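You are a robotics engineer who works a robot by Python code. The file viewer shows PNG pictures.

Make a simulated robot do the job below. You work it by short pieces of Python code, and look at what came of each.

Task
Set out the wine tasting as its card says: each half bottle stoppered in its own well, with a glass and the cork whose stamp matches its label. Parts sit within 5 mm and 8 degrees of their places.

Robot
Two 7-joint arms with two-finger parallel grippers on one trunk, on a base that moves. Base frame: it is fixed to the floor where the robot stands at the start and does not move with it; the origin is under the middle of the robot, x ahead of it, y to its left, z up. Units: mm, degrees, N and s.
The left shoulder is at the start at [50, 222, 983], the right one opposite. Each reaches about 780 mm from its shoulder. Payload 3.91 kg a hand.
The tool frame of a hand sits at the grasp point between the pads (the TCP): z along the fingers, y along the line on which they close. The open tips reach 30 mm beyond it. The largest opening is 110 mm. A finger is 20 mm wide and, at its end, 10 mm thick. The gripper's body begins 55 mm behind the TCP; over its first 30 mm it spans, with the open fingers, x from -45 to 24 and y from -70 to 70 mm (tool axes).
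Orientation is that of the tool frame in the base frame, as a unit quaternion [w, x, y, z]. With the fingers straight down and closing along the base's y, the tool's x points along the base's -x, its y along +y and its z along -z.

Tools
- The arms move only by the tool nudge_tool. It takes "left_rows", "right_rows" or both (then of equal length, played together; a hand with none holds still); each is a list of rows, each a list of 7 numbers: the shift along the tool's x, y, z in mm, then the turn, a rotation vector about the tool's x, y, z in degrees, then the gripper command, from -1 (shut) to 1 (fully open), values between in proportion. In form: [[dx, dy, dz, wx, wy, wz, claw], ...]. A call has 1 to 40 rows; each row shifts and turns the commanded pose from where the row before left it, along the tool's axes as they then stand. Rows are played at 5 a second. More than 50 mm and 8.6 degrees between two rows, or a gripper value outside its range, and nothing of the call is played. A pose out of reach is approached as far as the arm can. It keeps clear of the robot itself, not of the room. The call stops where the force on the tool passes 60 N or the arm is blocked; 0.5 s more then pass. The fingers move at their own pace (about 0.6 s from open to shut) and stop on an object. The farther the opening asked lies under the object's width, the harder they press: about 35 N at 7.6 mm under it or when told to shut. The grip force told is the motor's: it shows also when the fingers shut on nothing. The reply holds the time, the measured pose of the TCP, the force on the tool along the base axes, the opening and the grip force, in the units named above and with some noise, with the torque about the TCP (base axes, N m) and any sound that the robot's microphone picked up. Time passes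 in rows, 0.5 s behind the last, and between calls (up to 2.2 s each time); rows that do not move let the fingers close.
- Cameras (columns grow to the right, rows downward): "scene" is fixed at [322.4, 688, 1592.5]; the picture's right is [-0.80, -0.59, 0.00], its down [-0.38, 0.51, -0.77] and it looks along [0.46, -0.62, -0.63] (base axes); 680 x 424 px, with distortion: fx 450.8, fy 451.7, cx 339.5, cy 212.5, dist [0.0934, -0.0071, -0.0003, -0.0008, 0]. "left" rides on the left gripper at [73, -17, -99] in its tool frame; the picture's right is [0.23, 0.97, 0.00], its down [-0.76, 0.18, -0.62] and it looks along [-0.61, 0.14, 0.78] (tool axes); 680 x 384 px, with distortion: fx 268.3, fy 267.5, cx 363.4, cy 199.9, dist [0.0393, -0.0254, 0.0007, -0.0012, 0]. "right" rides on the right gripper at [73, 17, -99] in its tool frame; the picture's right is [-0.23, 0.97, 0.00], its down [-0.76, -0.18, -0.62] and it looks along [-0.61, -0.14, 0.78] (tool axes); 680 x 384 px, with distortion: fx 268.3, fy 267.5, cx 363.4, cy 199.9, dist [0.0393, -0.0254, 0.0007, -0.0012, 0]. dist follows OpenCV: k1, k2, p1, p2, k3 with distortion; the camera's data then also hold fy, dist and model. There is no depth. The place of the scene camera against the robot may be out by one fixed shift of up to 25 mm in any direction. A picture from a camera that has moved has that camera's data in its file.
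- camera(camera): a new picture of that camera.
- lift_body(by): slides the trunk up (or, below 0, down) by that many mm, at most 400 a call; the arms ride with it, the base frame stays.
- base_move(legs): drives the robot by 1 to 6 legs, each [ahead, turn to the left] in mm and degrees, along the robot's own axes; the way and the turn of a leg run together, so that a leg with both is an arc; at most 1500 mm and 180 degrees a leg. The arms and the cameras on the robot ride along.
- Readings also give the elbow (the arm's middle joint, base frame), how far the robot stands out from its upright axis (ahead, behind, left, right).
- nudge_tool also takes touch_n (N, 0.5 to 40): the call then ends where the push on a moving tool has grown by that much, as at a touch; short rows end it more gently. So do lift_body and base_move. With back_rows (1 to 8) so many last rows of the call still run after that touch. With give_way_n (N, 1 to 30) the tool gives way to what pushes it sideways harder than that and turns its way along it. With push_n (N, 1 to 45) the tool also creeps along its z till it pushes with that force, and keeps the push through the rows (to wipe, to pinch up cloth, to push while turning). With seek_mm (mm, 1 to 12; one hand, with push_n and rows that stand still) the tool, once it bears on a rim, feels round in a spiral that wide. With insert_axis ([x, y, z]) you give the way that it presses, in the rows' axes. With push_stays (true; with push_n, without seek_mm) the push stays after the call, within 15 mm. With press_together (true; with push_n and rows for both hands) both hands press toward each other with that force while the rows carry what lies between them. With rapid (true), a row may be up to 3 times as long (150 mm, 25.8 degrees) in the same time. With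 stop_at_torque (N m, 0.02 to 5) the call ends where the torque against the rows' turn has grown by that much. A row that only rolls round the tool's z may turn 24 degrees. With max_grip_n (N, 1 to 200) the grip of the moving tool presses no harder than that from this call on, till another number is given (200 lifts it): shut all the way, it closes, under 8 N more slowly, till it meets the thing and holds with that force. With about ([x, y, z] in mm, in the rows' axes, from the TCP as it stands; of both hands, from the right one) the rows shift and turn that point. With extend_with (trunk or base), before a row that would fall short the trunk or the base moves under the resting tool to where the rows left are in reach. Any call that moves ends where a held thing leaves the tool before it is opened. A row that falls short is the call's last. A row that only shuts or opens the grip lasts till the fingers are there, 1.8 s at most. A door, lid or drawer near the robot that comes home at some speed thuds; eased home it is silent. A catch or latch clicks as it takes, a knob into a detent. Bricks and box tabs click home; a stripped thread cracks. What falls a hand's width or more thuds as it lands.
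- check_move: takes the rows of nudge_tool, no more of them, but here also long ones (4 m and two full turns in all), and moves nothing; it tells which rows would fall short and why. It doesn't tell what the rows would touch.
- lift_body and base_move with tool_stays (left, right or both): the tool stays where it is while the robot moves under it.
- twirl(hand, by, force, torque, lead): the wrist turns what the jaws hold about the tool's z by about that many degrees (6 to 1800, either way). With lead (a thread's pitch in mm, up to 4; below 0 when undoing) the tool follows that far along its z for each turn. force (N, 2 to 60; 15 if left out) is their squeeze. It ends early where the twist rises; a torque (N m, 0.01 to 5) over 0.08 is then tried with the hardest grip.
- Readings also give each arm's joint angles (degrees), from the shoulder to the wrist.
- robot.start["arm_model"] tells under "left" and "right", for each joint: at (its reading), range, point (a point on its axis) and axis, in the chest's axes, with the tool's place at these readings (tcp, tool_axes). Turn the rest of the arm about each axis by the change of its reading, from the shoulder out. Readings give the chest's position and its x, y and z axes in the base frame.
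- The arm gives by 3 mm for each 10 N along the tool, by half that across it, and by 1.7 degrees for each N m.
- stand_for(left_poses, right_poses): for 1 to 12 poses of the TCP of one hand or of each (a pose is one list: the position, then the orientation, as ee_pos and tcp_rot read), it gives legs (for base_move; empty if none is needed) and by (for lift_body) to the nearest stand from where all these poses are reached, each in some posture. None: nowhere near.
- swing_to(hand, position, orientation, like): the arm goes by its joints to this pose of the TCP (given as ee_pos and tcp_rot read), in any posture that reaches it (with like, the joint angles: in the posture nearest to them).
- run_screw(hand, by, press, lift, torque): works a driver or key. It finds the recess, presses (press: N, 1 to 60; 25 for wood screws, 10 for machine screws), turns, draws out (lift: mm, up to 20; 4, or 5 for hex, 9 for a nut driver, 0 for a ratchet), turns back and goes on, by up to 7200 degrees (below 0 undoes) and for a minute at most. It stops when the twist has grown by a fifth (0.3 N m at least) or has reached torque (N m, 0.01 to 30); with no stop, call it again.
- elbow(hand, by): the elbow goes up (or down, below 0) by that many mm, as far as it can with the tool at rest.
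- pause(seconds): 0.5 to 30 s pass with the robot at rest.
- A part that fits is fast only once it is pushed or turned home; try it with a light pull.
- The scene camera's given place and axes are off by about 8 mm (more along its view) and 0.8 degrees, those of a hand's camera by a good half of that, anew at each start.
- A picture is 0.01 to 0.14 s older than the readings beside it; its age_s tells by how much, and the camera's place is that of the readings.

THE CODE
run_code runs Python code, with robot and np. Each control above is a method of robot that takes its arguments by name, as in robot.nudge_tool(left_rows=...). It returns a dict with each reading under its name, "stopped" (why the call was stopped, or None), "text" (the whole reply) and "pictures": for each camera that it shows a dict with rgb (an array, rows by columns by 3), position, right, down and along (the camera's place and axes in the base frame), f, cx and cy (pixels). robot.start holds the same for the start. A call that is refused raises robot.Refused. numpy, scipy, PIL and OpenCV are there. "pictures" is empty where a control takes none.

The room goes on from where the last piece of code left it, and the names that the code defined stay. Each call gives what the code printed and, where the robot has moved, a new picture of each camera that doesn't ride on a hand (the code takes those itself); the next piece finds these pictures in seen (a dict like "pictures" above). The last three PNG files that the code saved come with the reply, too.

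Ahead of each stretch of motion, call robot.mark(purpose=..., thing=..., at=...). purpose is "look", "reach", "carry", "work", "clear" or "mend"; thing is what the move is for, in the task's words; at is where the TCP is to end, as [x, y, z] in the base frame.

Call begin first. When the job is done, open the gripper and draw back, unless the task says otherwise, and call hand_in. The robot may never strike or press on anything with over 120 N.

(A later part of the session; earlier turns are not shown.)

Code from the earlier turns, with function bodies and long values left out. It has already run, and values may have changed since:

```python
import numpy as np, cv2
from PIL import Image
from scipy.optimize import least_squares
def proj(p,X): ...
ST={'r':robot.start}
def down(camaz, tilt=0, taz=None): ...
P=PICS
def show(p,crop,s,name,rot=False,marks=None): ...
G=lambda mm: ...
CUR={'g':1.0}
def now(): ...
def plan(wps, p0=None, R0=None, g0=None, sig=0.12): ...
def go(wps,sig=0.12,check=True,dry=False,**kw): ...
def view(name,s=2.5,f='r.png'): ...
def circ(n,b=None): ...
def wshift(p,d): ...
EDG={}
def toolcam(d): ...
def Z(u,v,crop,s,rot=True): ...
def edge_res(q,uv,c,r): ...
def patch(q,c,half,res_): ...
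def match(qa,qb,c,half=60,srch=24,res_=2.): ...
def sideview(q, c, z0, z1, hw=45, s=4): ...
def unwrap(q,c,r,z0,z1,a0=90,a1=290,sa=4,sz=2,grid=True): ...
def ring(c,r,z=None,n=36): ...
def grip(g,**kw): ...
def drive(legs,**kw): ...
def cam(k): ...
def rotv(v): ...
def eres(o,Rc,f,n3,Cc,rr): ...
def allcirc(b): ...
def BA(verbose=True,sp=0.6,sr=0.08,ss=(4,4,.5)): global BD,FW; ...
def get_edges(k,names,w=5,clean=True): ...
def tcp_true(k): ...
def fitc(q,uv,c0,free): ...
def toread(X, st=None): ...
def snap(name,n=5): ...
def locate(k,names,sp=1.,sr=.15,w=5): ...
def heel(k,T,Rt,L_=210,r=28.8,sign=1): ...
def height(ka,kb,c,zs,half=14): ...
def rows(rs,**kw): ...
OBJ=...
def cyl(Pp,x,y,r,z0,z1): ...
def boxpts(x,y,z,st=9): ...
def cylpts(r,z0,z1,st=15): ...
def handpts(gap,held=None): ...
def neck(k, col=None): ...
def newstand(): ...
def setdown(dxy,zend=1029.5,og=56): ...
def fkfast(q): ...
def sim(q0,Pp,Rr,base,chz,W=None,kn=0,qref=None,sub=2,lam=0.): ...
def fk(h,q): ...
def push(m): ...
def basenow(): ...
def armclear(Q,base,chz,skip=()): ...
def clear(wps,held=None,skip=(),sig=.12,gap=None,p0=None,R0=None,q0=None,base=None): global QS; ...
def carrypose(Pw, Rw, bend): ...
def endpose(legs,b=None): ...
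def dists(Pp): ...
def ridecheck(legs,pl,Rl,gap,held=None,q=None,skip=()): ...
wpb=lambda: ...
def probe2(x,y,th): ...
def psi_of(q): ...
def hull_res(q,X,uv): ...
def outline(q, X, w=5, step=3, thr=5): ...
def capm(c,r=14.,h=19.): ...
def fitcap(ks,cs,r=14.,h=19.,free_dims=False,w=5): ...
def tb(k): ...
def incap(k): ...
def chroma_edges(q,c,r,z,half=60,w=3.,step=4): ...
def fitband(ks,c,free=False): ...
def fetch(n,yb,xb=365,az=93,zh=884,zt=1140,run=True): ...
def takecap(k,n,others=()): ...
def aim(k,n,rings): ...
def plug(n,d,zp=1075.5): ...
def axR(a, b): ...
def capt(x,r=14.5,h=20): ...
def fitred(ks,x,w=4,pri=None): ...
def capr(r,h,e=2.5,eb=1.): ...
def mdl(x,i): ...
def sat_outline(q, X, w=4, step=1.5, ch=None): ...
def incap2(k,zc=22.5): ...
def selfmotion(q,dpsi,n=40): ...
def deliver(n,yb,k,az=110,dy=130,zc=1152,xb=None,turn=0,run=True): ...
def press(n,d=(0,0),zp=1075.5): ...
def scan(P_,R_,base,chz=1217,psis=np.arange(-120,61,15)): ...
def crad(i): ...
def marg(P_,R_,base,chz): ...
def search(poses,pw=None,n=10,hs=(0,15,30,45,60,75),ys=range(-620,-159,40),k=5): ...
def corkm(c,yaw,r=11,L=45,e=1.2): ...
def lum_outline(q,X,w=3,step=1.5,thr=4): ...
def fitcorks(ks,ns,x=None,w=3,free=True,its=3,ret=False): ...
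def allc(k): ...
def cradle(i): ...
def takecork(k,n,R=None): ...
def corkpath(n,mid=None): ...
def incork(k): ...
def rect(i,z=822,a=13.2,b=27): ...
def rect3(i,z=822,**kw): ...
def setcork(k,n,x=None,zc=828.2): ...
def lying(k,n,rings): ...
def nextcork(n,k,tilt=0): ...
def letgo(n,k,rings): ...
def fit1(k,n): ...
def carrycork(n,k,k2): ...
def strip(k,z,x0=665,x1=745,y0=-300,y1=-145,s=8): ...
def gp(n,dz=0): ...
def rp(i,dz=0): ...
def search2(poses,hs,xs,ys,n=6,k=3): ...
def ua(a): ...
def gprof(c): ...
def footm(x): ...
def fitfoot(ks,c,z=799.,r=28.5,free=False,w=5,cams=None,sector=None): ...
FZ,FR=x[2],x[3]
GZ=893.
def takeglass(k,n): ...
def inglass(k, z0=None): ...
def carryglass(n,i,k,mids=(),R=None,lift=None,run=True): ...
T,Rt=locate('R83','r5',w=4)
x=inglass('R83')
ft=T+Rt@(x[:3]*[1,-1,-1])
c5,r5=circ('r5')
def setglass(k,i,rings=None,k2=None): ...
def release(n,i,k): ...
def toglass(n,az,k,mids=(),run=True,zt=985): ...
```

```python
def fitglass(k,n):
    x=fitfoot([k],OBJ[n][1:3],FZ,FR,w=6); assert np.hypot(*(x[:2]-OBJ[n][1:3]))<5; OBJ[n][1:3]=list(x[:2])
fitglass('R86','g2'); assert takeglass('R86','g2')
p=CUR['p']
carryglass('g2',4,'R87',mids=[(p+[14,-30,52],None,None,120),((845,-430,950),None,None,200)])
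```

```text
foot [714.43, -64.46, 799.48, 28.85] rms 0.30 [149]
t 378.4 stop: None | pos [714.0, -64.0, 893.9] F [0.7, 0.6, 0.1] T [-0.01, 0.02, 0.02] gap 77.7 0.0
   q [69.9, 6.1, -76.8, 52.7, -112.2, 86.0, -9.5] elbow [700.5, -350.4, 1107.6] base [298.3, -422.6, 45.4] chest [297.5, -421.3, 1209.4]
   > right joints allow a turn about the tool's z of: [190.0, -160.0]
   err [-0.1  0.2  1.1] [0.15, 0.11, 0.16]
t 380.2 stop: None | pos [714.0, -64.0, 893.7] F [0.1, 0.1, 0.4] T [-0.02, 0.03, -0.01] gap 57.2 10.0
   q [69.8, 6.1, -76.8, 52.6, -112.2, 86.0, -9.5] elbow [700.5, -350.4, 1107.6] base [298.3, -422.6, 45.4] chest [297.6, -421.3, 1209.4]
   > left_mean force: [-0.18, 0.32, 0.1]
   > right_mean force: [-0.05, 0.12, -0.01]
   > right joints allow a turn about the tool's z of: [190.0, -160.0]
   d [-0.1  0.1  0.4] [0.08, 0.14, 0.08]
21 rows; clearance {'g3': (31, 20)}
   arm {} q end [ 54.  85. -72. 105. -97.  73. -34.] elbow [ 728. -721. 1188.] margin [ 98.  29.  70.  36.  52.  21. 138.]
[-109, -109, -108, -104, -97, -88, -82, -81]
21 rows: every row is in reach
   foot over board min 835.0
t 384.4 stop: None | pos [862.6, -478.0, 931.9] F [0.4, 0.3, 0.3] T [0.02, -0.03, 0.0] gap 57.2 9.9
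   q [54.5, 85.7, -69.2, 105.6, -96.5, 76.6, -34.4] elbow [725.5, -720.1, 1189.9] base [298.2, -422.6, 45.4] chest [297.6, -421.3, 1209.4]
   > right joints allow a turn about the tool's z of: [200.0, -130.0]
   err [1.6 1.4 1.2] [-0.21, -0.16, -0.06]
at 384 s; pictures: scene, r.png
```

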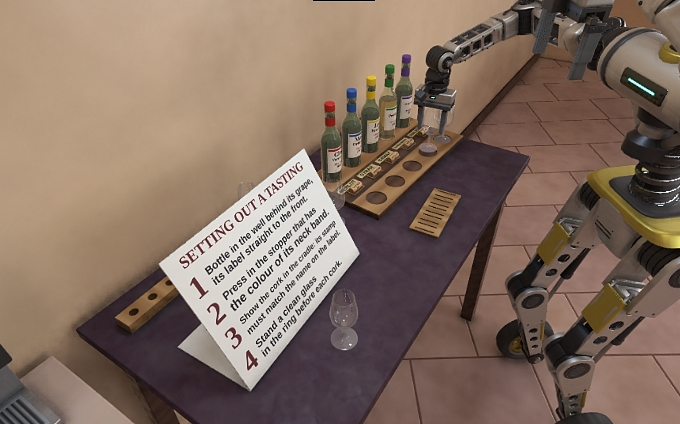

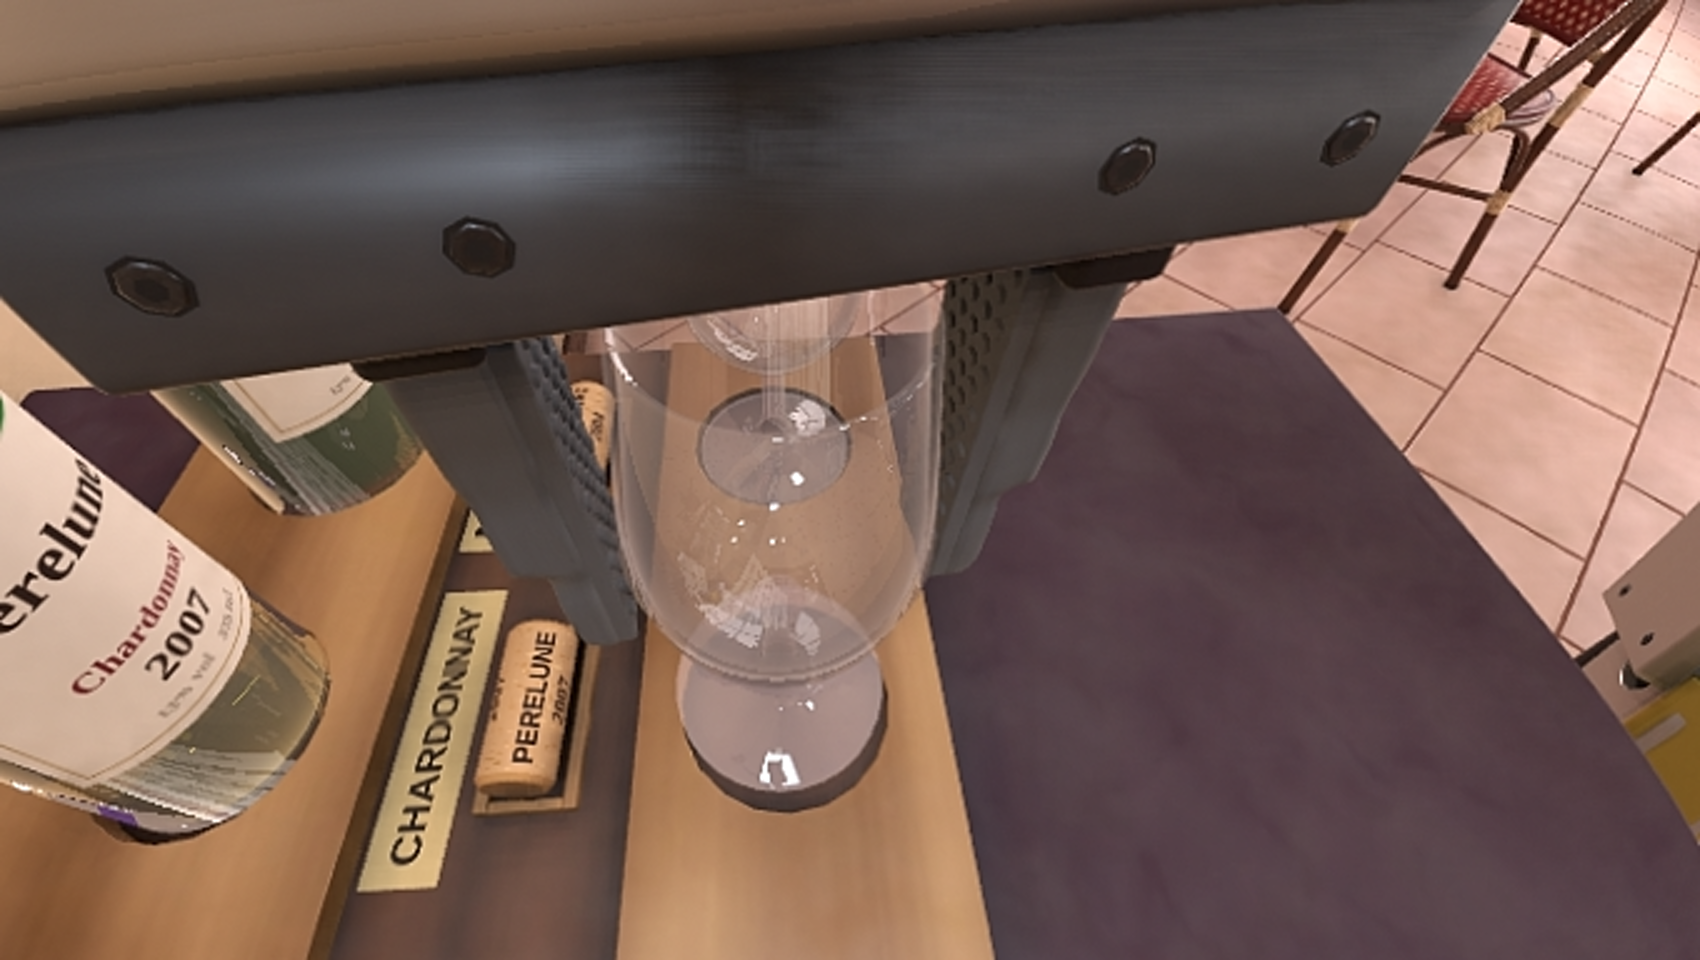

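```python
ZH=[-94.2]
def inglass(k,z0=None):
    P['_t']=tb(k); return fitfoot(None,np.zeros(2),ZH[0],FR,w=6,cams={'_t':P['_t']})
e=setglass('R87',4,'r4','R88')
```

```text
R87 r4 41 off [-1.1, 0.66]; 
   dp [0.88, -0.38, 0.31, -0.05, -0.06, 0.02] rms 0.30
   foot [-0.66, -0.11, -94.2, 28.85] rms 0.23 [169]
   foot [ 862.5 -479.4  836.8] shift [ -1.6   0.5 -18.8]
t 386.7 stop: stopped in row 8 (right hand): the force on the tool changed by as much as was asked; the commanded pose now lies on the row's line, as far along as the tool got | pos [860.6, -477.3, 914.8] F [1.3, -1.0, 0.0] T [0.0, -0.03, -0.02] gap 57.2 10.1
   q [52.7, 84.7, -70.4, 104.8, -97.8, 74.0, -33.9] elbow [729.9, -719.0, 1187.1] base [298.3, -422.6, 45.4] chest [297.6, -421.3, 1209.4]
   > right joints allow a turn about the tool's z of: [200.0, -130.0]
   > stopped in row 8 (right hand): the force on the tool changed by as much as was asked; the commanded pose now lies on the row's line, as far along as the tool got
   err [0.7 0.5 2.5] [-0.13, -0.1, 0.05]
R88 r4 43 off [-0.35, 0.1]; 
   dp [0.25, -0.75, -1.52, 0.01, -0.02, 0.01] rms 0.22
   foot [-0.75, -0.02, -94.2, 28.85] rms 0.18 [168]
   foot off [ 0.1  0.1 -0.6] F [1.3, -1.0, 0.0]
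at 387 s; pictures: scene, a.png
```

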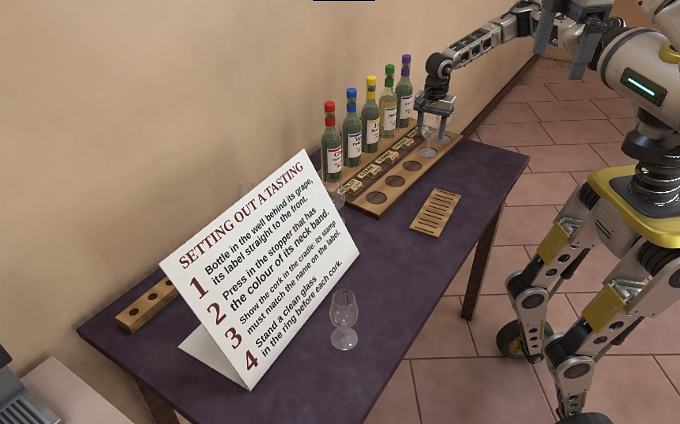

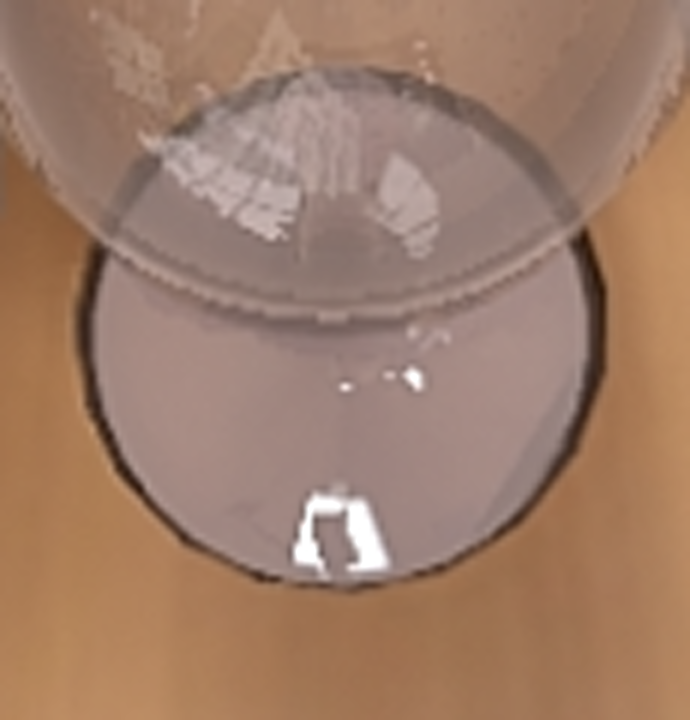

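```python
release('g2',4,'R89')
for a in range(0,360,15):
    X=handpts(78)@down(a).T+[*OBJ['g4'][1:3],GZ]; print(a,round(dists(X)['card'].min()),end='; ')
print()
def gpa(n,a,dz=0): return ([OBJ[n][1],OBJ[n][2],GZ+dz],down(a))
def rpa(i,a,dz=0): return ([*circ('r%d'%i)[0][:2],913+dz],down(a))
PS=np.arange(-120,-19,10)
B=[gpa('g4',-85),gpa('g4',-85,100),rpa(3,-90),gpa('g1',20),gpa('g1',20,90),rpa(2,-80),gpa('g5',-70),gpa('g5',-70,90),rpa(1,-80)]
o=search2(B,(40,45,52,60,68,75),(340,358),range(0,151,25))
for p in B: print(np.round(p[0]),marg(*p,o[0][1:4],1215).round().astype(int).tolist())
```

```text
t 387.3 stop: None | pos [860.5, -477.3, 914.8] F [-0.7, 0.9, -0.3] T [-0.02, 0.04, -0.01] gap 78.1 0.2
   q [52.7, 84.7, -70.4, 104.8, -97.8, 73.9, -33.9] elbow [729.9, -719.0, 1187.1] base [298.2, -422.6, 45.4] chest [297.6, -421.3, 1209.4]
   > left_mean force: [0.05, -0.13, 0.05]
   > right_mean force: [-0.03, -0.21, 0.12]
   > right joints allow a turn about the tool's z of: [200.0, -130.0]
   d [-0.1  0.  -0. ] [-0.0, 0.0, -0.0]
R89 r4 44 off [-0.36, 0.2]; 
   dp [0.26, -0.72, -1.44, 0.0, -0.02, 0.01] rms 0.25
   foot [861.04, -478.71, 819.2, 28.85] rms 0.20 [167]
   stands [0.1 0.3]
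0 2; 15 6; 30 4; 45 4; 60 16; 75 8; 90 2; 105 2; 120 2; 135 2; 150 6; 165 14; 180 3; 195 5; 210 4; 225 3; 240 2; 255 13; 270 19; 285 19; 300 18; 315 19; 330 9; 345 2; 
(23, 358, 50, 45, [27, 27, 26, 30, 26, 26, 23, 32, 29])
(21, 340, 50, 52, [29, 30, 22, 27, 21, 22, 25, 31, 25])
(20, 358, 100, 40, [31, 33, 32, 25, 20, 29, 22, 31, 34])
(20, 358, 75, 45, [27, 30, 27, 26, 20, 25, 29, 31, 30])
(19, 358, 50, 52, [26, 28, 20, 25, 19, 20, 37, 30, 24])
(19, 358, 25, 52, [23, 25, 19, 30, 25, 21, 33, 31, 25])
[908. -46. 893.] [15, 22, 29, 27, 25, 23, 23, 23, 25, 23, 15]
[908. -46. 993.] [3, 11, 19, 25, 25, 26, 27, 29, 21, 13, 6]
[ 861. -379.  913.] [16, 9, 10, 13, 15, 18, 20, 22, 24, 26, 27]
[668. 239. 893.] [14, 21, 29, 31, 31, 27, 18, 10, 3, -9, -9]
[668. 239. 983.] [3, 11, 20, 26, 26, 26, 23, 15, 8, 2, -9]
[ 862. -279.  913.] [13, 11, 12, 15, 18, 21, 23, 25, 26, 26, 25]
[1082.   94.  893.] [23, 23, 23, 23, 23, 23, 23, 17, 6, -9, -9]
[1082.   94.  983.] [18, 22, 25, 29, 33, 33, 21, 9, -9, -9, -9]
[ 862. -179.  913.] [11, 17, 19, 24, 28, 29, 29, 29, 29, 27, 22]
at 387 s; pictures: scene, a.png
```

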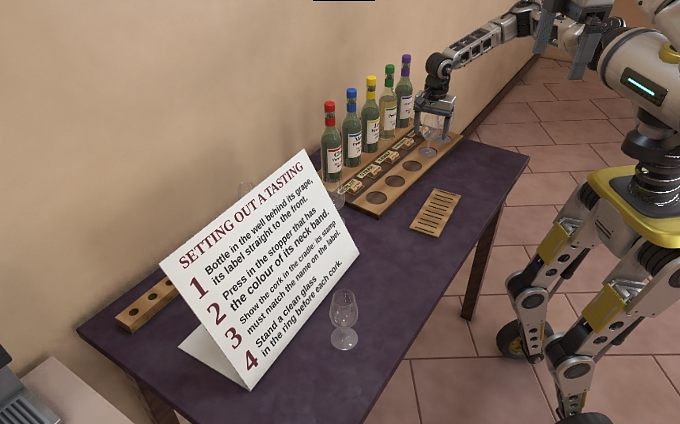

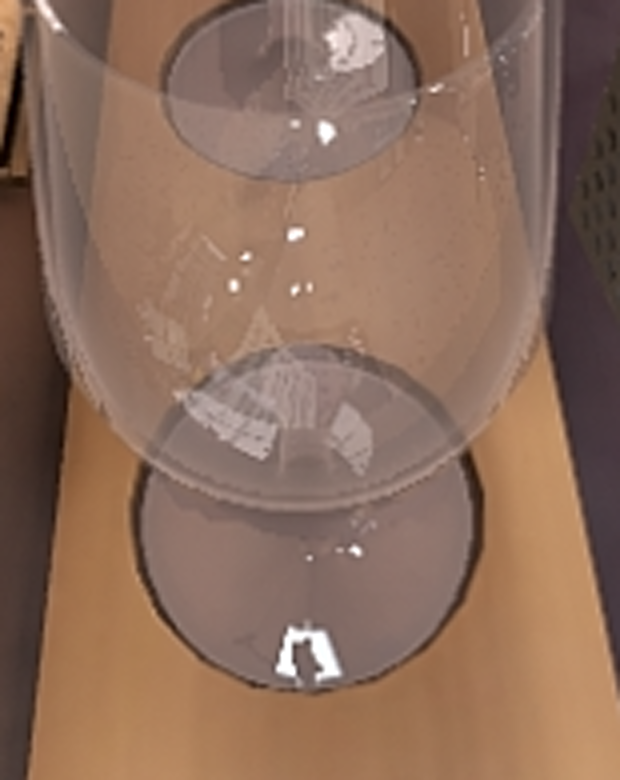

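```python
b,chz=basenow(); hT=45.
f=lambda z:[[z[0],90-b[2]],[z[1],0],[z[0]*1.3,hT-90]]
s=least_squares(lambda z:np.array(endpose(f(z))[:2])-[354,55],[70,330]); legs=[[float(u),float(v)] for u,v in f(s.x)]; be=endpose(legs); print(np.round(legs),np.round(be))
P1=np.array([865,-125,1115.]); R1=down(5); pp,RR=carrypose(P1,R1,be); p=CUR['p']; print(pp)
wp1=[(p+[0,0,72],None,None,110),(p+[-8,-20,120],down(80),None,150),(pp,RR,None,200)]
a=clear(wp1,sig=.14,gap=78,skip=('top',)); q1=QS[-1]; a2=ridecheck(legs,pp,RR,78,None,q1)
g=np.array([*OBJ['g4'][1:3],GZ]); R4=down(-78)
wp2=[(g+[-8,-40,105],R4,None,200),(g+[0,-6,80],None,None,120),(np.r_[g[:2],932],None,None,90)]
a3=clear(wp2+[(g,None,None,60)],sig=.14,gap=78,skip=('top',),p0=P1,R0=R1,q0=q1,base=(be,chz)); print([round(psi_of(q)) for q in QS[::3]])
rs=plan(wp1,sig=.14)[0]; r2=plan(wp2+[(g,None,None,60)],sig=.14,p0=P1,R0=R1)[0]; print(len(rs),len(r2)); print(robot.check_move(right_rows=(rs+r2)[:40])['text'])
```

```text
[[ 66.  45.]
 [340.   0.]
 [ 86. -45.]] [354.  55.  45.]
[ 809.5 -598.6 1115. ]
19 rows; clearance {'g3': (34, 0), 'g2': (9, 4)}
   arm {} q end [ 66. 116. -55. 118. -75.  97.  46.] elbow [ 614. -808. 1267.] margin [103.  31.  77.  26.  66.  18. 126.]
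   ride {'card': 40}
22 rows; clearance {'g4': (9, 15), 'card': (19, 21)}
   arm {'card': (33, 22)} q end [ 47.  91. -73. 107. -97.  66. 140.] elbow [ 767. -267. 1204.] margin [104.  31.  74.  26.  67.  18.  32.]
[-88, -86, -82, -79, -78, -79, -76, -73]
19 22
every row is in reach
at 387 s; pictures: scene
```

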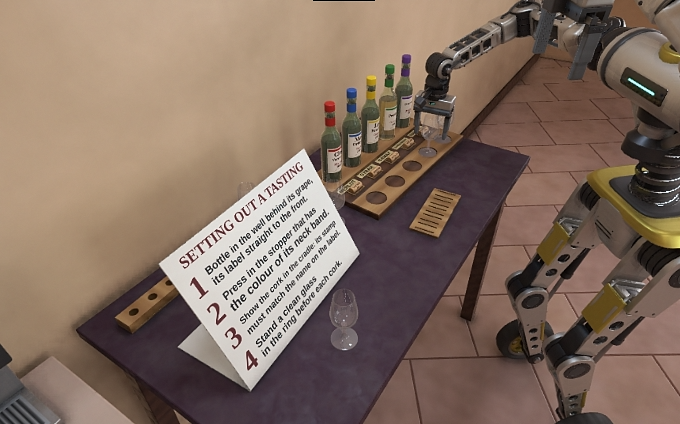

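```python
robot.mark(purpose='reach',thing='glass',at=[float(v) for v in g])
r=go(wp1,sig=.14); assert not r['stopped']
assert ridecheck(legs,CUR['p'],CUR['R'],78,None,np.array(r['right_joint angles']))>20
r=drive(legs); newstand(); assert not r['stopped']
a=clear(wp2+[(g,None,None,60)],sig=.14,gap=78,skip=('top',))
if a>7:
    go(wp2,sig=.14); snap('R90'); view('R90'); print('psi',psi_of(ST['r']['right_joint angles']))
```

```text
t 391.5 stop: None | pos [809.9, -599.0, 1113.6] F [-0.2, 0.8, -0.5] T [0.0, 0.0, 0.0] gap 78.1 0.1
   q [67.8, 115.6, -56.3, 117.5, -75.1, 97.4, 45.6] elbow [617.3, -808.3, 1261.9] base [298.3, -422.6, 45.4] chest [298.8, -423.4, 1209.5]
   > right joints allow a turn about the tool's z of: [130.0, -220.0]
   err [ 0.8 -0.7 -0.3] [0.09, -0.18, -0.06]
   ride {'card': 41}
t 397.9 stop: None | pos [864.1, -125.3, 1114.9] F [0.0, 0.3, 0.0] T [-0.03, 0.01, 0.0] gap 78.1 0.2
   q [67.6, 115.7, -56.3, 117.5, -75.1, 97.4, 45.5] elbow [671.6, -334.8, 1262.2] base [354.6, 50.1, 45.0] chest [352.6, 53.3, 1210.0]
   now [ 864.4 -125.4 1114.8] camaz 5.3 z [-0.0032, 0.0011, -1.0]
22 rows; clearance {'g4': (9, 15), 'card': (19, 21)}
   arm {'card': (34, 22)} q end [ 49.  91. -74. 106. -97.  66. 140.] elbow [ 767. -267. 1204.] margin [102.  31.  73.  26.  67.  18.  32.]
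t 401.9 stop: None | pos [908.1, -47.3, 932.1] F [0.1, 0.6, 0.6] T [0.02, 0.01, -0.03] gap 78.1 0.1
   q [50.0, 93.9, -68.8, 108.9, -93.7, 71.4, 139.2] elbow [756.1, -276.6, 1213.8] base [354.7, 50.2, 44.9] chest [352.6, 52.0, 1207.4]
   > right joints allow a turn about the tool's z of: [30.0, -310.0]
   err [ 0.6 -1.7 -0.2] [0.01, -0.04, -0.07]
psi -76.53023437203524
at 402 s; pictures: scene, r.png
```

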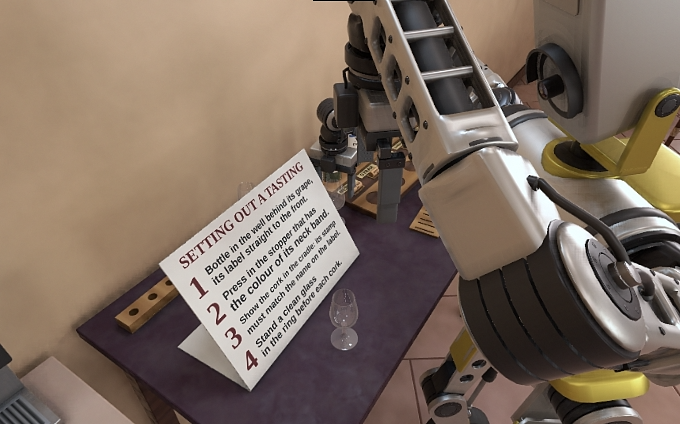

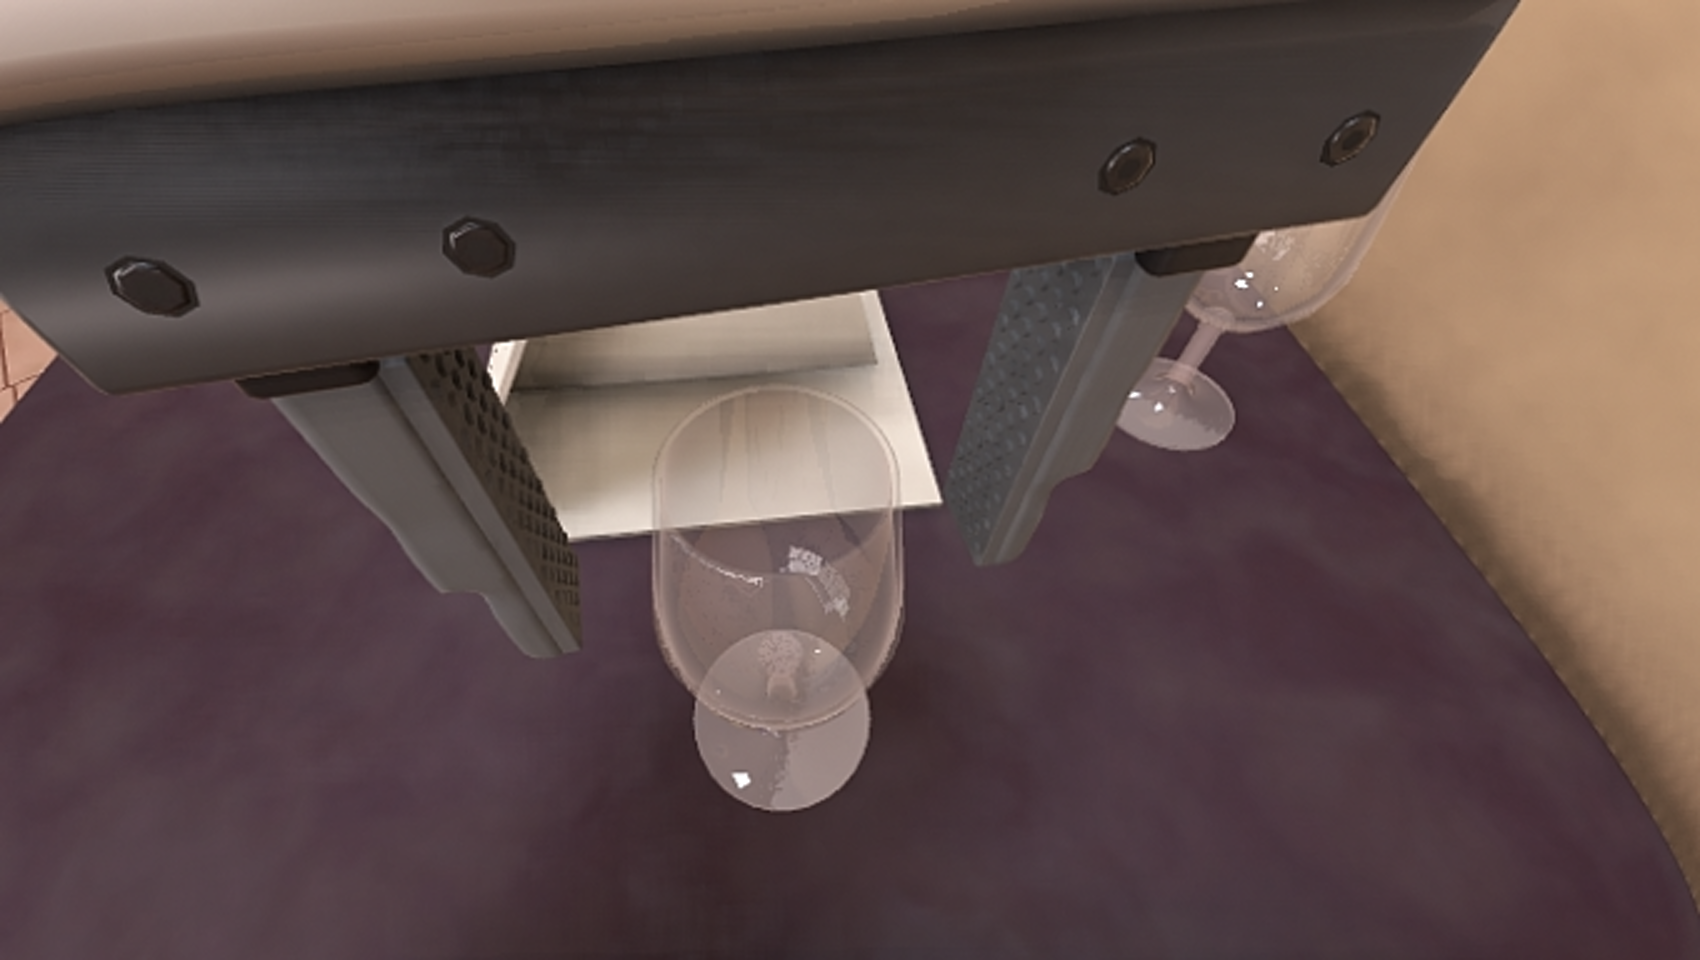

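```python
fitglass('R90','g4'); assert takeglass('R90','g4'); ZH[0]=-(now()[0][2]-FZ); print(ZH)
p=CUR['p']
carryglass('g4',3,'R91',mids=[(p+[-10,-18,55],None,None,110),((863,-170,950),None,None,190)])
```

```text
foot [907.61, -42.84, 799.48, 28.85] rms 0.17 [151]
t 403.5 stop: None | pos [908.9, -42.7, 893.2] F [0.5, 0.3, 0.5] T [0.04, 0.03, -0.03] gap 78.1 0.0
   q [46.8, 90.4, -71.3, 106.2, -96.9, 66.3, 140.3] elbow [769.9, -268.3, 1200.3] base [354.7, 50.2, 44.9] chest [352.6, 52.0, 1207.4]
   > right joints allow a turn about the tool's z of: [30.0, -310.0]
   err [ 0.9 -0.7  0.4] [0.05, -0.02, -0.06]
t 405.5 stop: None | pos [908.8, -42.6, 893.1] F [-1.3, 0.2, 0.3] T [0.01, -0.01, 0.02] gap 57.3 9.3
   q [46.8, 90.4, -71.3, 106.2, -96.9, 66.3, 140.3] elbow [769.9, -268.3, 1200.3] base [354.7, 50.2, 44.9] chest [352.6, 52.0, 1207.4]
   > left_mean force: [0.05, 0.15, 0.1]
   > right_mean force: [-0.06, 0.14, -0.08]
   > right joints allow a turn about the tool's z of: [30.0, -310.0]
   d [ 0.4 -0.2  0.1] [0.03, -0.01, -0.03]
[np.float64(-93.8202722540758)]
20 rows; clearance {'g2': (36, 19), 'card': (16, 0)}
   arm {'card': (31, 0)} q end [  62.  124. -107.   87.  -67.   52.   75.] elbow [ 630. -347. 1275.] margin [108.  19.  40.  27.  67.  45.  32.]
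[-74, -75, -71, -58, -52, -51, -49]
20 rows: every row is in reach
   foot over board min 835.0
t 409.5 stop: None | pos [860.5, -377.8, 930.1] F [-0.2, 0.3, -1.2] T [0.02, 0.01, 0.01] gap 57.0 10.4
   q [62.4, 126.4, -104.9, 87.7, -68.4, 54.9, 75.1] elbow [622.2, -347.3, 1276.6] base [354.7, 50.2, 44.9] chest [353.0, 52.0, 1209.1]
   > right joints allow a turn about the tool's z of: [180.0, -250.0]
   err [-1.   0.9 -0. ] [-0.0, -0.13, -0.02]
at 410 s; pictures: scene, r.png
```

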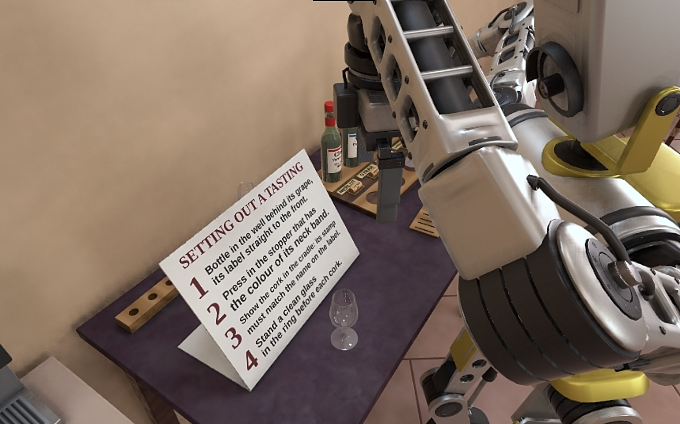

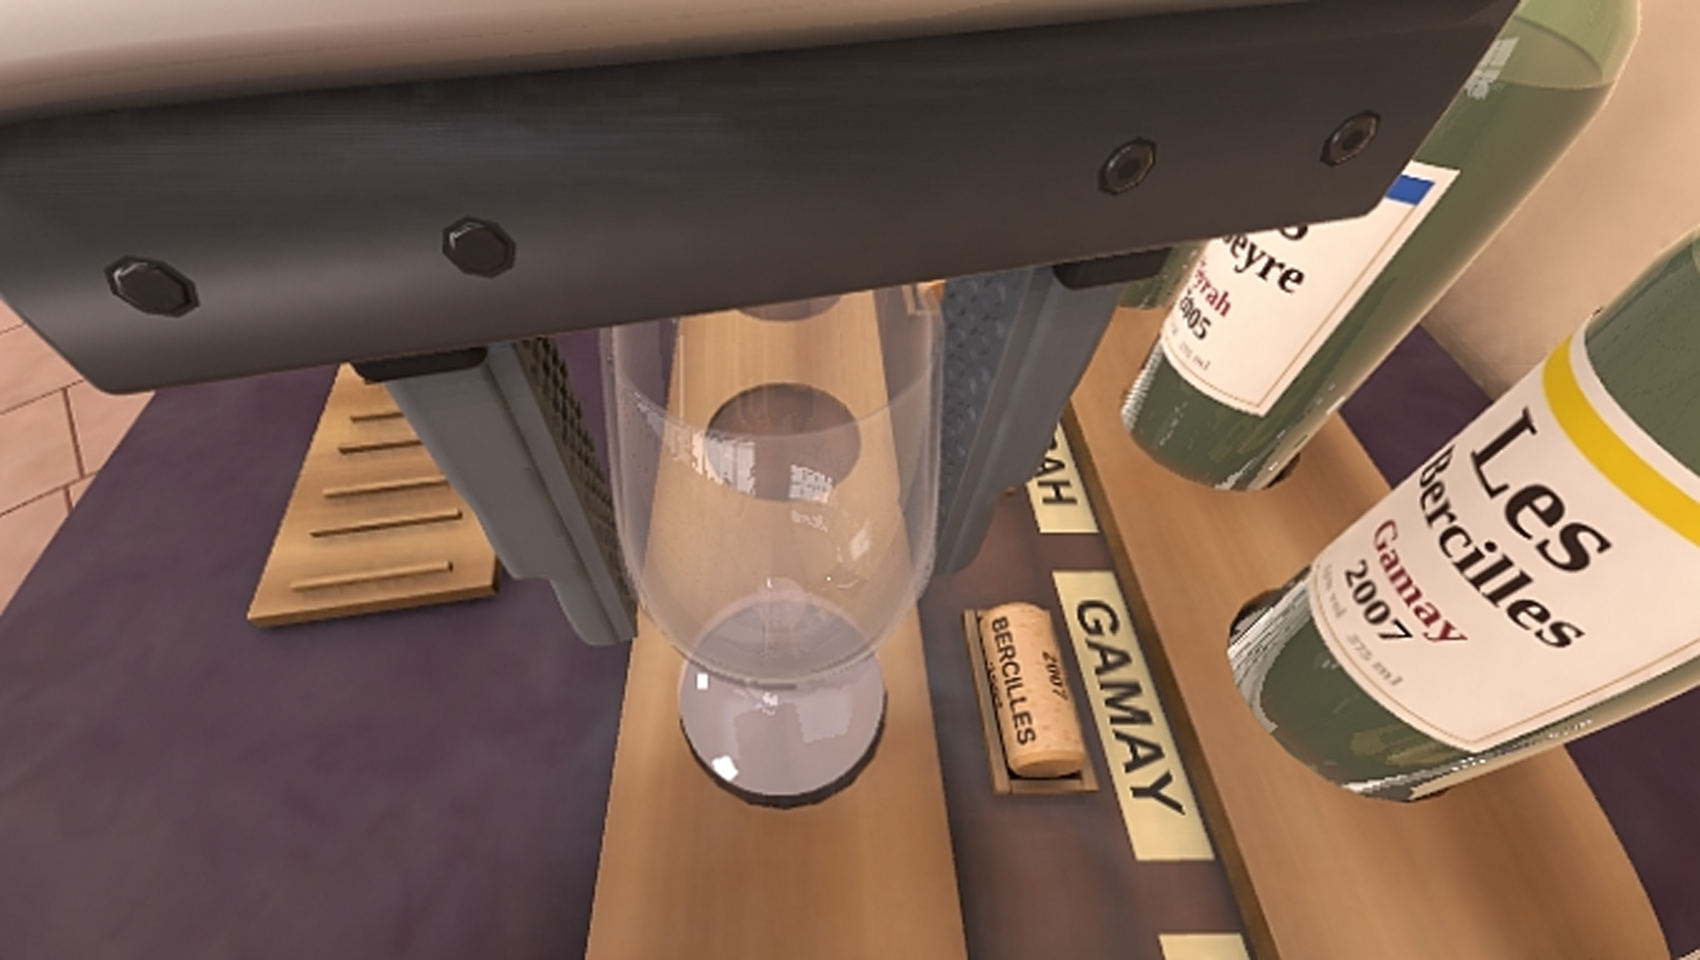

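```python
T,Rt=locate('R91','r3 r2',w=5); x=inglass('R91'); c3,r3=circ('r3')
show(P['R91'],(310,45,425,165),6,'b.png',True,np.vstack([proj(cam('R91'),ring(c3,r3,c3[2],48)),proj(P['_t'],footm(x)[::2])]))
print(T+Rt@(x[:3]*[1,-1,-1])-c3)
```

```text
R91 r3 45 off [0.04, 1.56]; R91 r2 37 off [0.11, 1.65]; 
   dp [0.02, -1.37, -0.66, 0.03, -0.0, 0.04] rms 0.26
   foot [0.49, 0.15, -93.82, 28.85] rms 0.53 [167]
[-0.6 -1.3 13.8]
at 410 s; pictures: b.png
```

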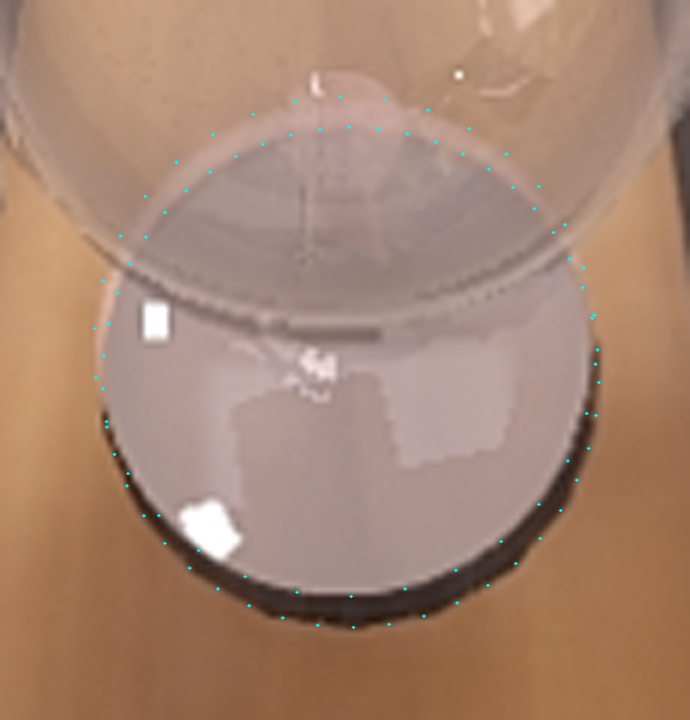

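```python
def inglass3(k,z0=-94):
    q=tb(k); x=np.r_[0,0,z0,FR]
    for it in range(4):
        e=outline(q,footm(x),w=5 if it==0 else 2.2,step=1.5,thr=3)
        s=least_squares(lambda v:hull_res(q,footm(np.r_[v,FR]),e)/.3,x[:3],loss='cauchy'); x[:3]=s.x
    print(k,x.round(2).tolist(),'rms %.2f'%(.3*np.sqrt(np.median(s.fun**2)))); P['_t']=q; return x
for k in ['R82','R83','R84','R87','R88','R91']: x=inglass3(k)
ims=[cv2.resize(P[k]['rgb'][45:290,290:450][::-1,::-1],None,fx=3.4,fy=3.4,interpolation=cv2.INTER_CUBIC) for k in ['R83','R87','R91']]; Image.fromarray(np.hstack(ims)).save('a.png')
show(P['R91'],(310,45,425,165),7,'b.png',True,proj(P['_t'],footm(x)[::2]))
```

```text
R82 [0.27, 0.46, -93.93, 28.85] rms 0.14
R83 [0.22, 0.46, -94.14, 28.85] rms 0.13
R84 [0.68, 0.41, -92.86, 28.85] rms 0.15
R87 [-0.89, -0.07, -95.16, 28.85] rms 0.15
R88 [-0.88, -0.01, -94.72, 28.85] rms 0.16
R91 [-0.07, 0.26, -96.33, 28.85] rms 0.16
at 410 s; pictures: a.png, b.png
```

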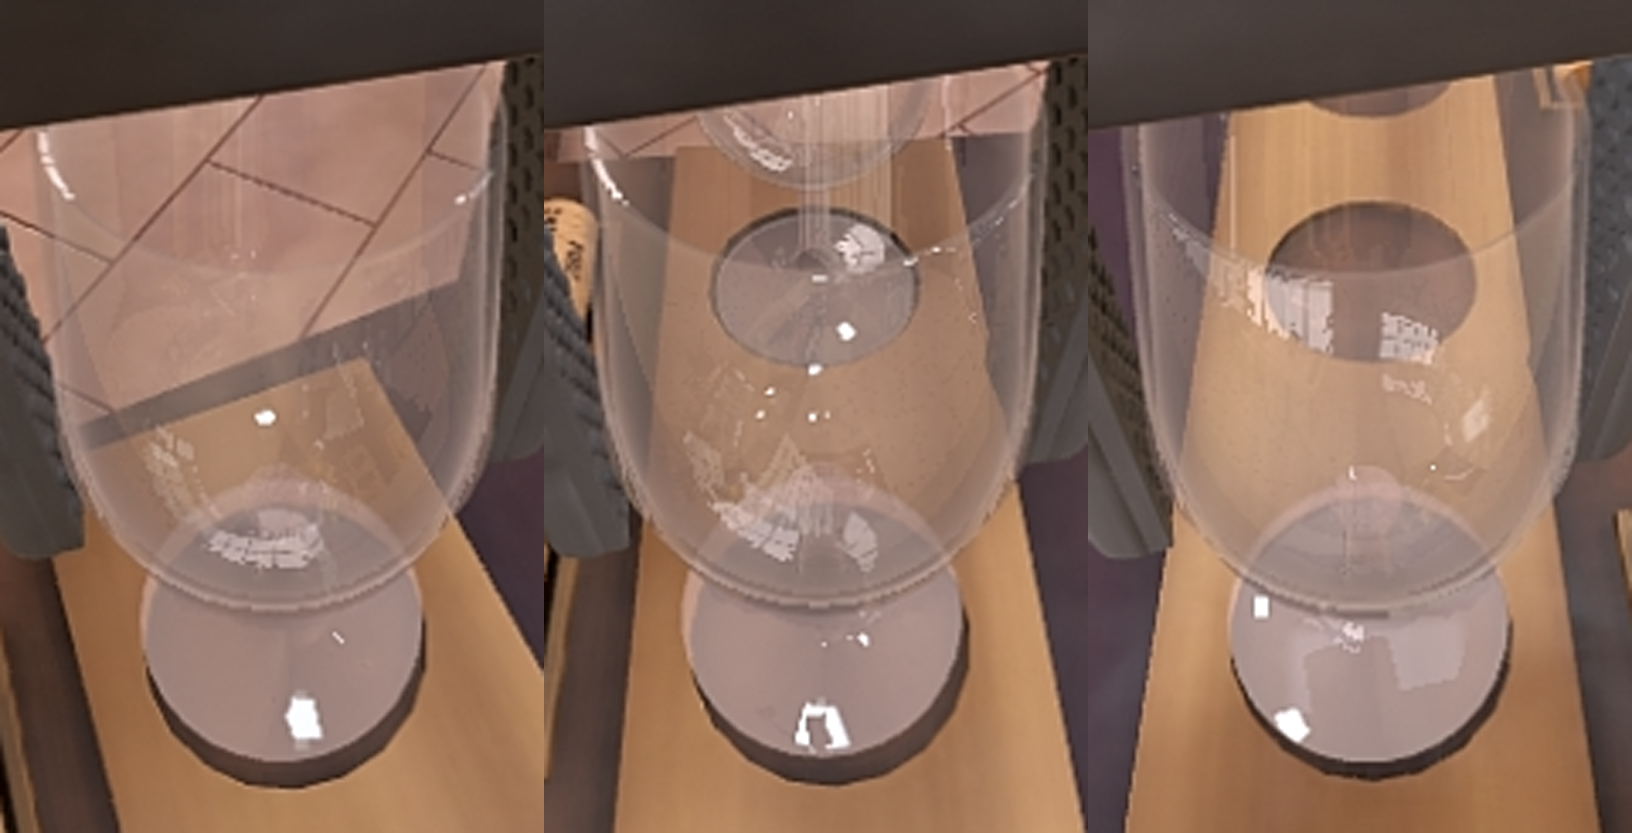

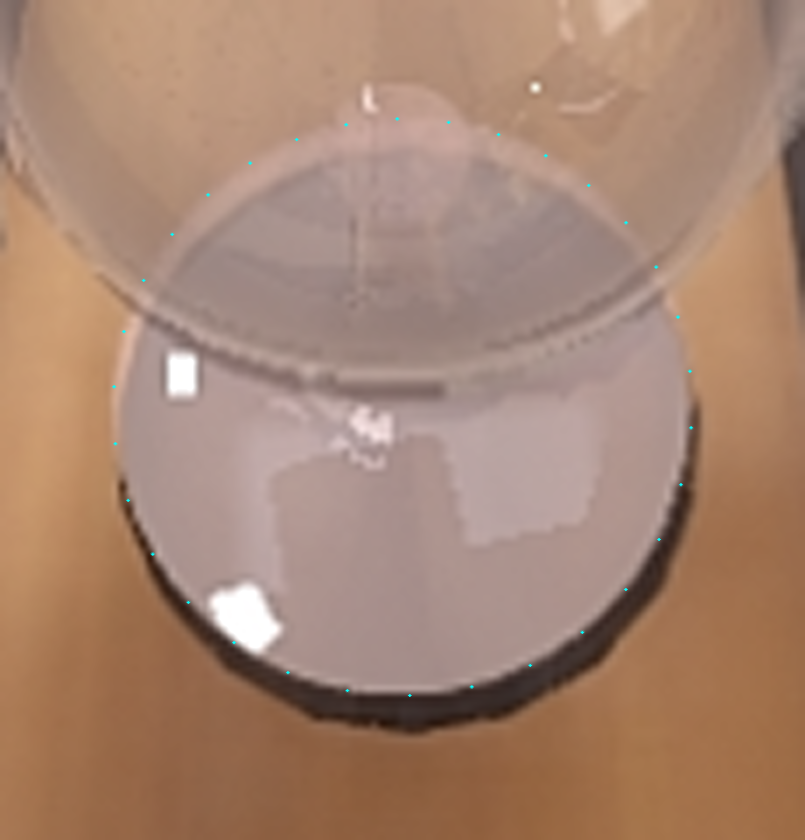

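```python
ZH[0]=-95.8
e=setglass('R91',3,'r3 r2','R92')
```

```text
R91 r3 45 off [0.03, 1.56]; R91 r2 38 off [0.11, 1.63]; 
   dp [0.01, -1.36, -0.62, 0.02, -0.0, 0.04] rms 0.27
   foot [0.08, 0.24, -95.8, 28.85] rms 0.18 [170]
   foot [ 860.8 -379.9  833.6] shift [  0.6   0.9 -15.6]
t 411.3 stop: None | pos [862.2, -377.3, 914.5] F [0.9, -0.2, -0.7] T [0.01, -0.01, 0.0] gap 57.0 11.1
   q [63.1, 124.7, -107.5, 86.6, -68.2, 52.7, 75.0] elbow [627.1, -346.8, 1272.0] base [354.7, 50.2, 44.9] chest [353.0, 52.0, 1209.1]
   > right joints allow a turn about the tool's z of: [180.0, -250.0]
   err [-0.3 -0.8  0.4] [-0.07, -0.01, 0.01]
R92 r3 38 off [-0.54, 1.72]; R92 r2 45 off [-0.43, 1.38]; 
   dp [0.32, -1.62, -0.38, 0.07, -0.06, 0.03] rms 0.28
   foot [-0.12, 0.22, -95.8, 28.85] rms 0.16 [171]
   foot off [ 0.2 -0.3 -0.7] F [0.9, -0.2, -0.7]
at 411 s; pictures: scene, a.png
```

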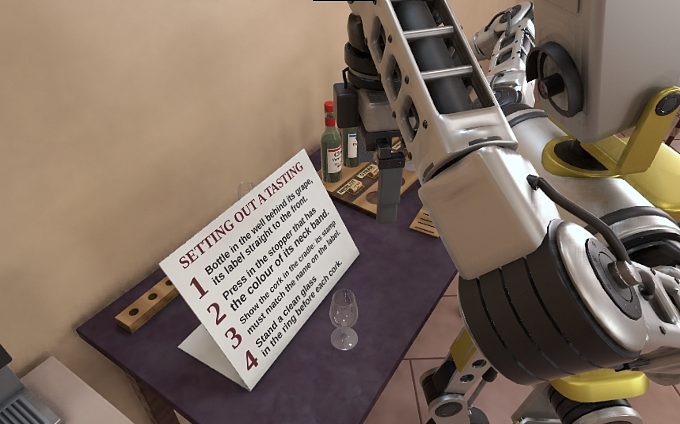

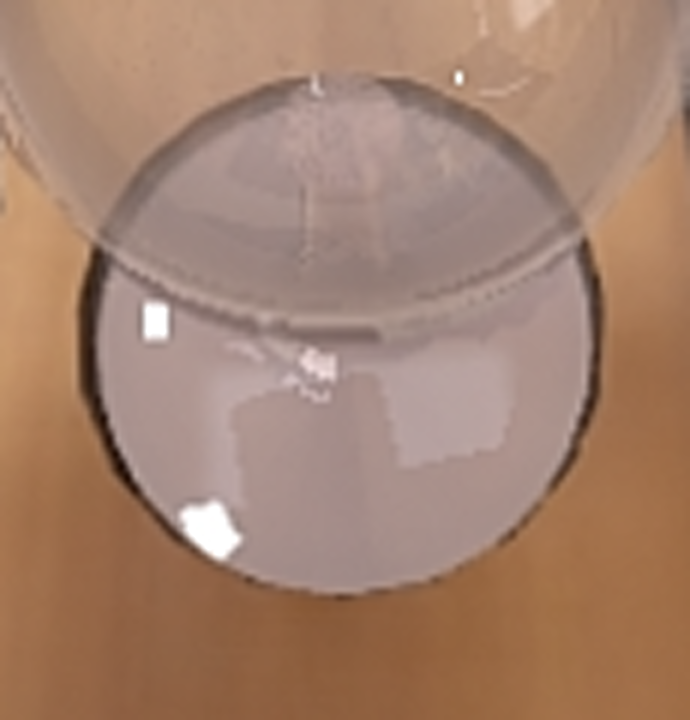

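```python
def release(n,i,k,dz=0,out=-1):
    OBJ[n]=['g',*circ('r%d'%i)[0][:2],818]
    robot.mark(purpose='clear',thing='glass',at=[float(v) for v in CUR['p']+out*52*CUR['R'][:,0]+[0,0,30]])
    if dz: rows([[0,0,dz,0,0,0,-1],[0,0,0,0,0,0,-1],[0,0,0,0,0,0,G(78)]])
    else: grip(G(78))
    snap(k); locate(k,'r%d'%i,w=4); x=fitfoot([k],circ('r%d'%i)[0],819.2,FR,w=2.5); print('   stands',x[:2]-circ('r%d'%i)[0][:2]); show(P[k],(290,45,445,240),4,'a.png',True)
def toglass(n,az,k,mids=(),run=True,zt=985,out=-1):
    p=CUR['p']; g=np.array([*OBJ[n][1:3],GZ]); R=down(az); o=out*CUR['R'][:,0]
    wp=[(p+o*56+[0,0,30],None,None,110)]+list(mids)+[(np.r_[g[:2],zt],R,None,200),(np.r_[g[:2],932],None,None,100)]
    full=wp+[(g,None,None,60)]; a=clear(full,sig=.14,gap=78,skip=('top',)); print([round(psi_of(q)) for q in QS[::3]]); go(full,sig=.14,dry=True)
    if not run or a<7: print('not run'); return
    robot.mark(purpose='reach',thing='glass',at=[float(v) for v in g])
    go(wp,sig=.14); snap(k); view(k)
release('g4',3,'R93',dz=1.)
toglass('g1',0,'R94',mids=[((815,-90,975),down(-58),None,230),((700,170,982),down(-8),None,230)],zt=980,run=False)
```

```text
t 412.2 stop: None | pos [861.5, -377.5, 914.5] F [-0.4, 0.3, 0.0] T [0.02, 0.01, 0.0] gap 78.2 0.2
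   q [63.1, 124.5, -107.6, 86.4, -68.1, 52.6, 75.0] elbow [631.7, -350.8, 1275.6] base [354.7, 50.2, 44.9] chest [352.9, 52.1, 1209.1]
   > left_mean force: [-0.42, 0.06, -0.38]
   > right_mean force: [0.09, 0.15, -0.15]
   > right joints allow a turn about the tool's z of: [180.0, -250.0]
R93 r3 38 off [-0.87, 2.55]; 
   dp [0.65, -1.19, -1.65, -0.12, -0.05, -0.01] rms 0.34
   foot [861.63, -379.74, 819.2, 28.85] rms 0.38 [168]
   stands [ 0.2 -0.8]
26 rows; clearance {'g1': (9, 19), 'g2': (38, 0), 'g4': (9, 0), 'card': (41, 11)}
   arm {} q end [  61.   34.  -83.  114. -116.   91.  123.] elbow [ 811.  -12. 1085.] margin [104.  18.  39.   5.  48.  12.  39.]
[-49, -50, -53, -62, -80, -102, -108, -106, -105]
26 rows: every row is in reach
not run
at 412 s; pictures: scene, a.png
```

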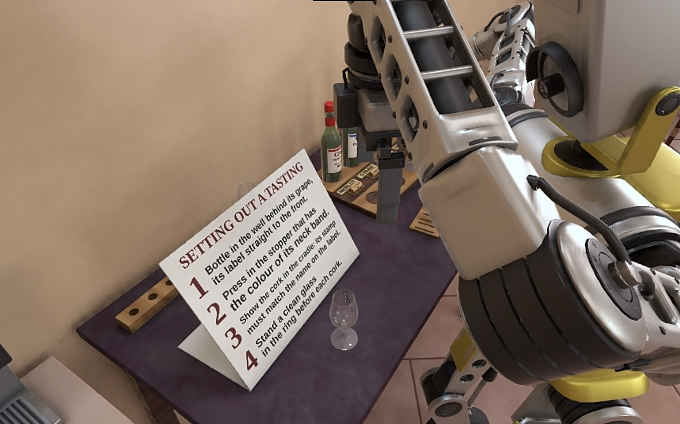

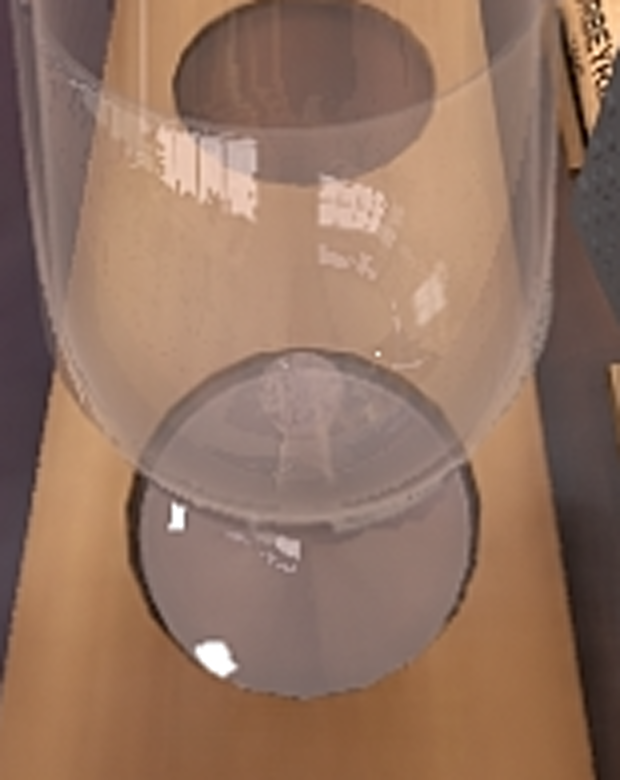

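```python
toglass('g1',0,'R94',mids=[((825,-90,965),down(-58),None,230),((712,160,978),down(-10),None,210)],zt=978)
print('psi',psi_of(ST['r']['right_joint angles']))
```

```text
26 rows; clearance {'g1': (8, 19), 'g2': (38, 0), 'g4': (9, 0), 'card': (31, 11)}
   arm {} q end [  61.   34.  -83.  114. -116.   91.  123.] elbow [ 811.  -12. 1085.] margin [104.  18.  39.   7.  48.  13.  41.]
[-49, -50, -53, -63, -80, -101, -108, -106, -105]
26 rows: every row is in reach
t 417.1 stop: None | pos [669.1, 239.7, 930.9] F [-0.1, 0.6, 0.1] T [0.04, -0.01, 0.01] gap 78.2 0.0
   q [63.6, 33.4, -78.7, 116.1, -111.4, 96.2, 124.6] elbow [816.2, -9.0, 1099.1] base [354.7, 50.2, 44.9] chest [352.9, 52.0, 1209.2]
   > right joints allow a turn about the tool's z of: [50.0, -300.0]
   err [ 1.1  0.6 -1.3] [-0.14, 0.23, 0.09]
psi -106.54953627082838
at 417 s; pictures: scene, r.png
```

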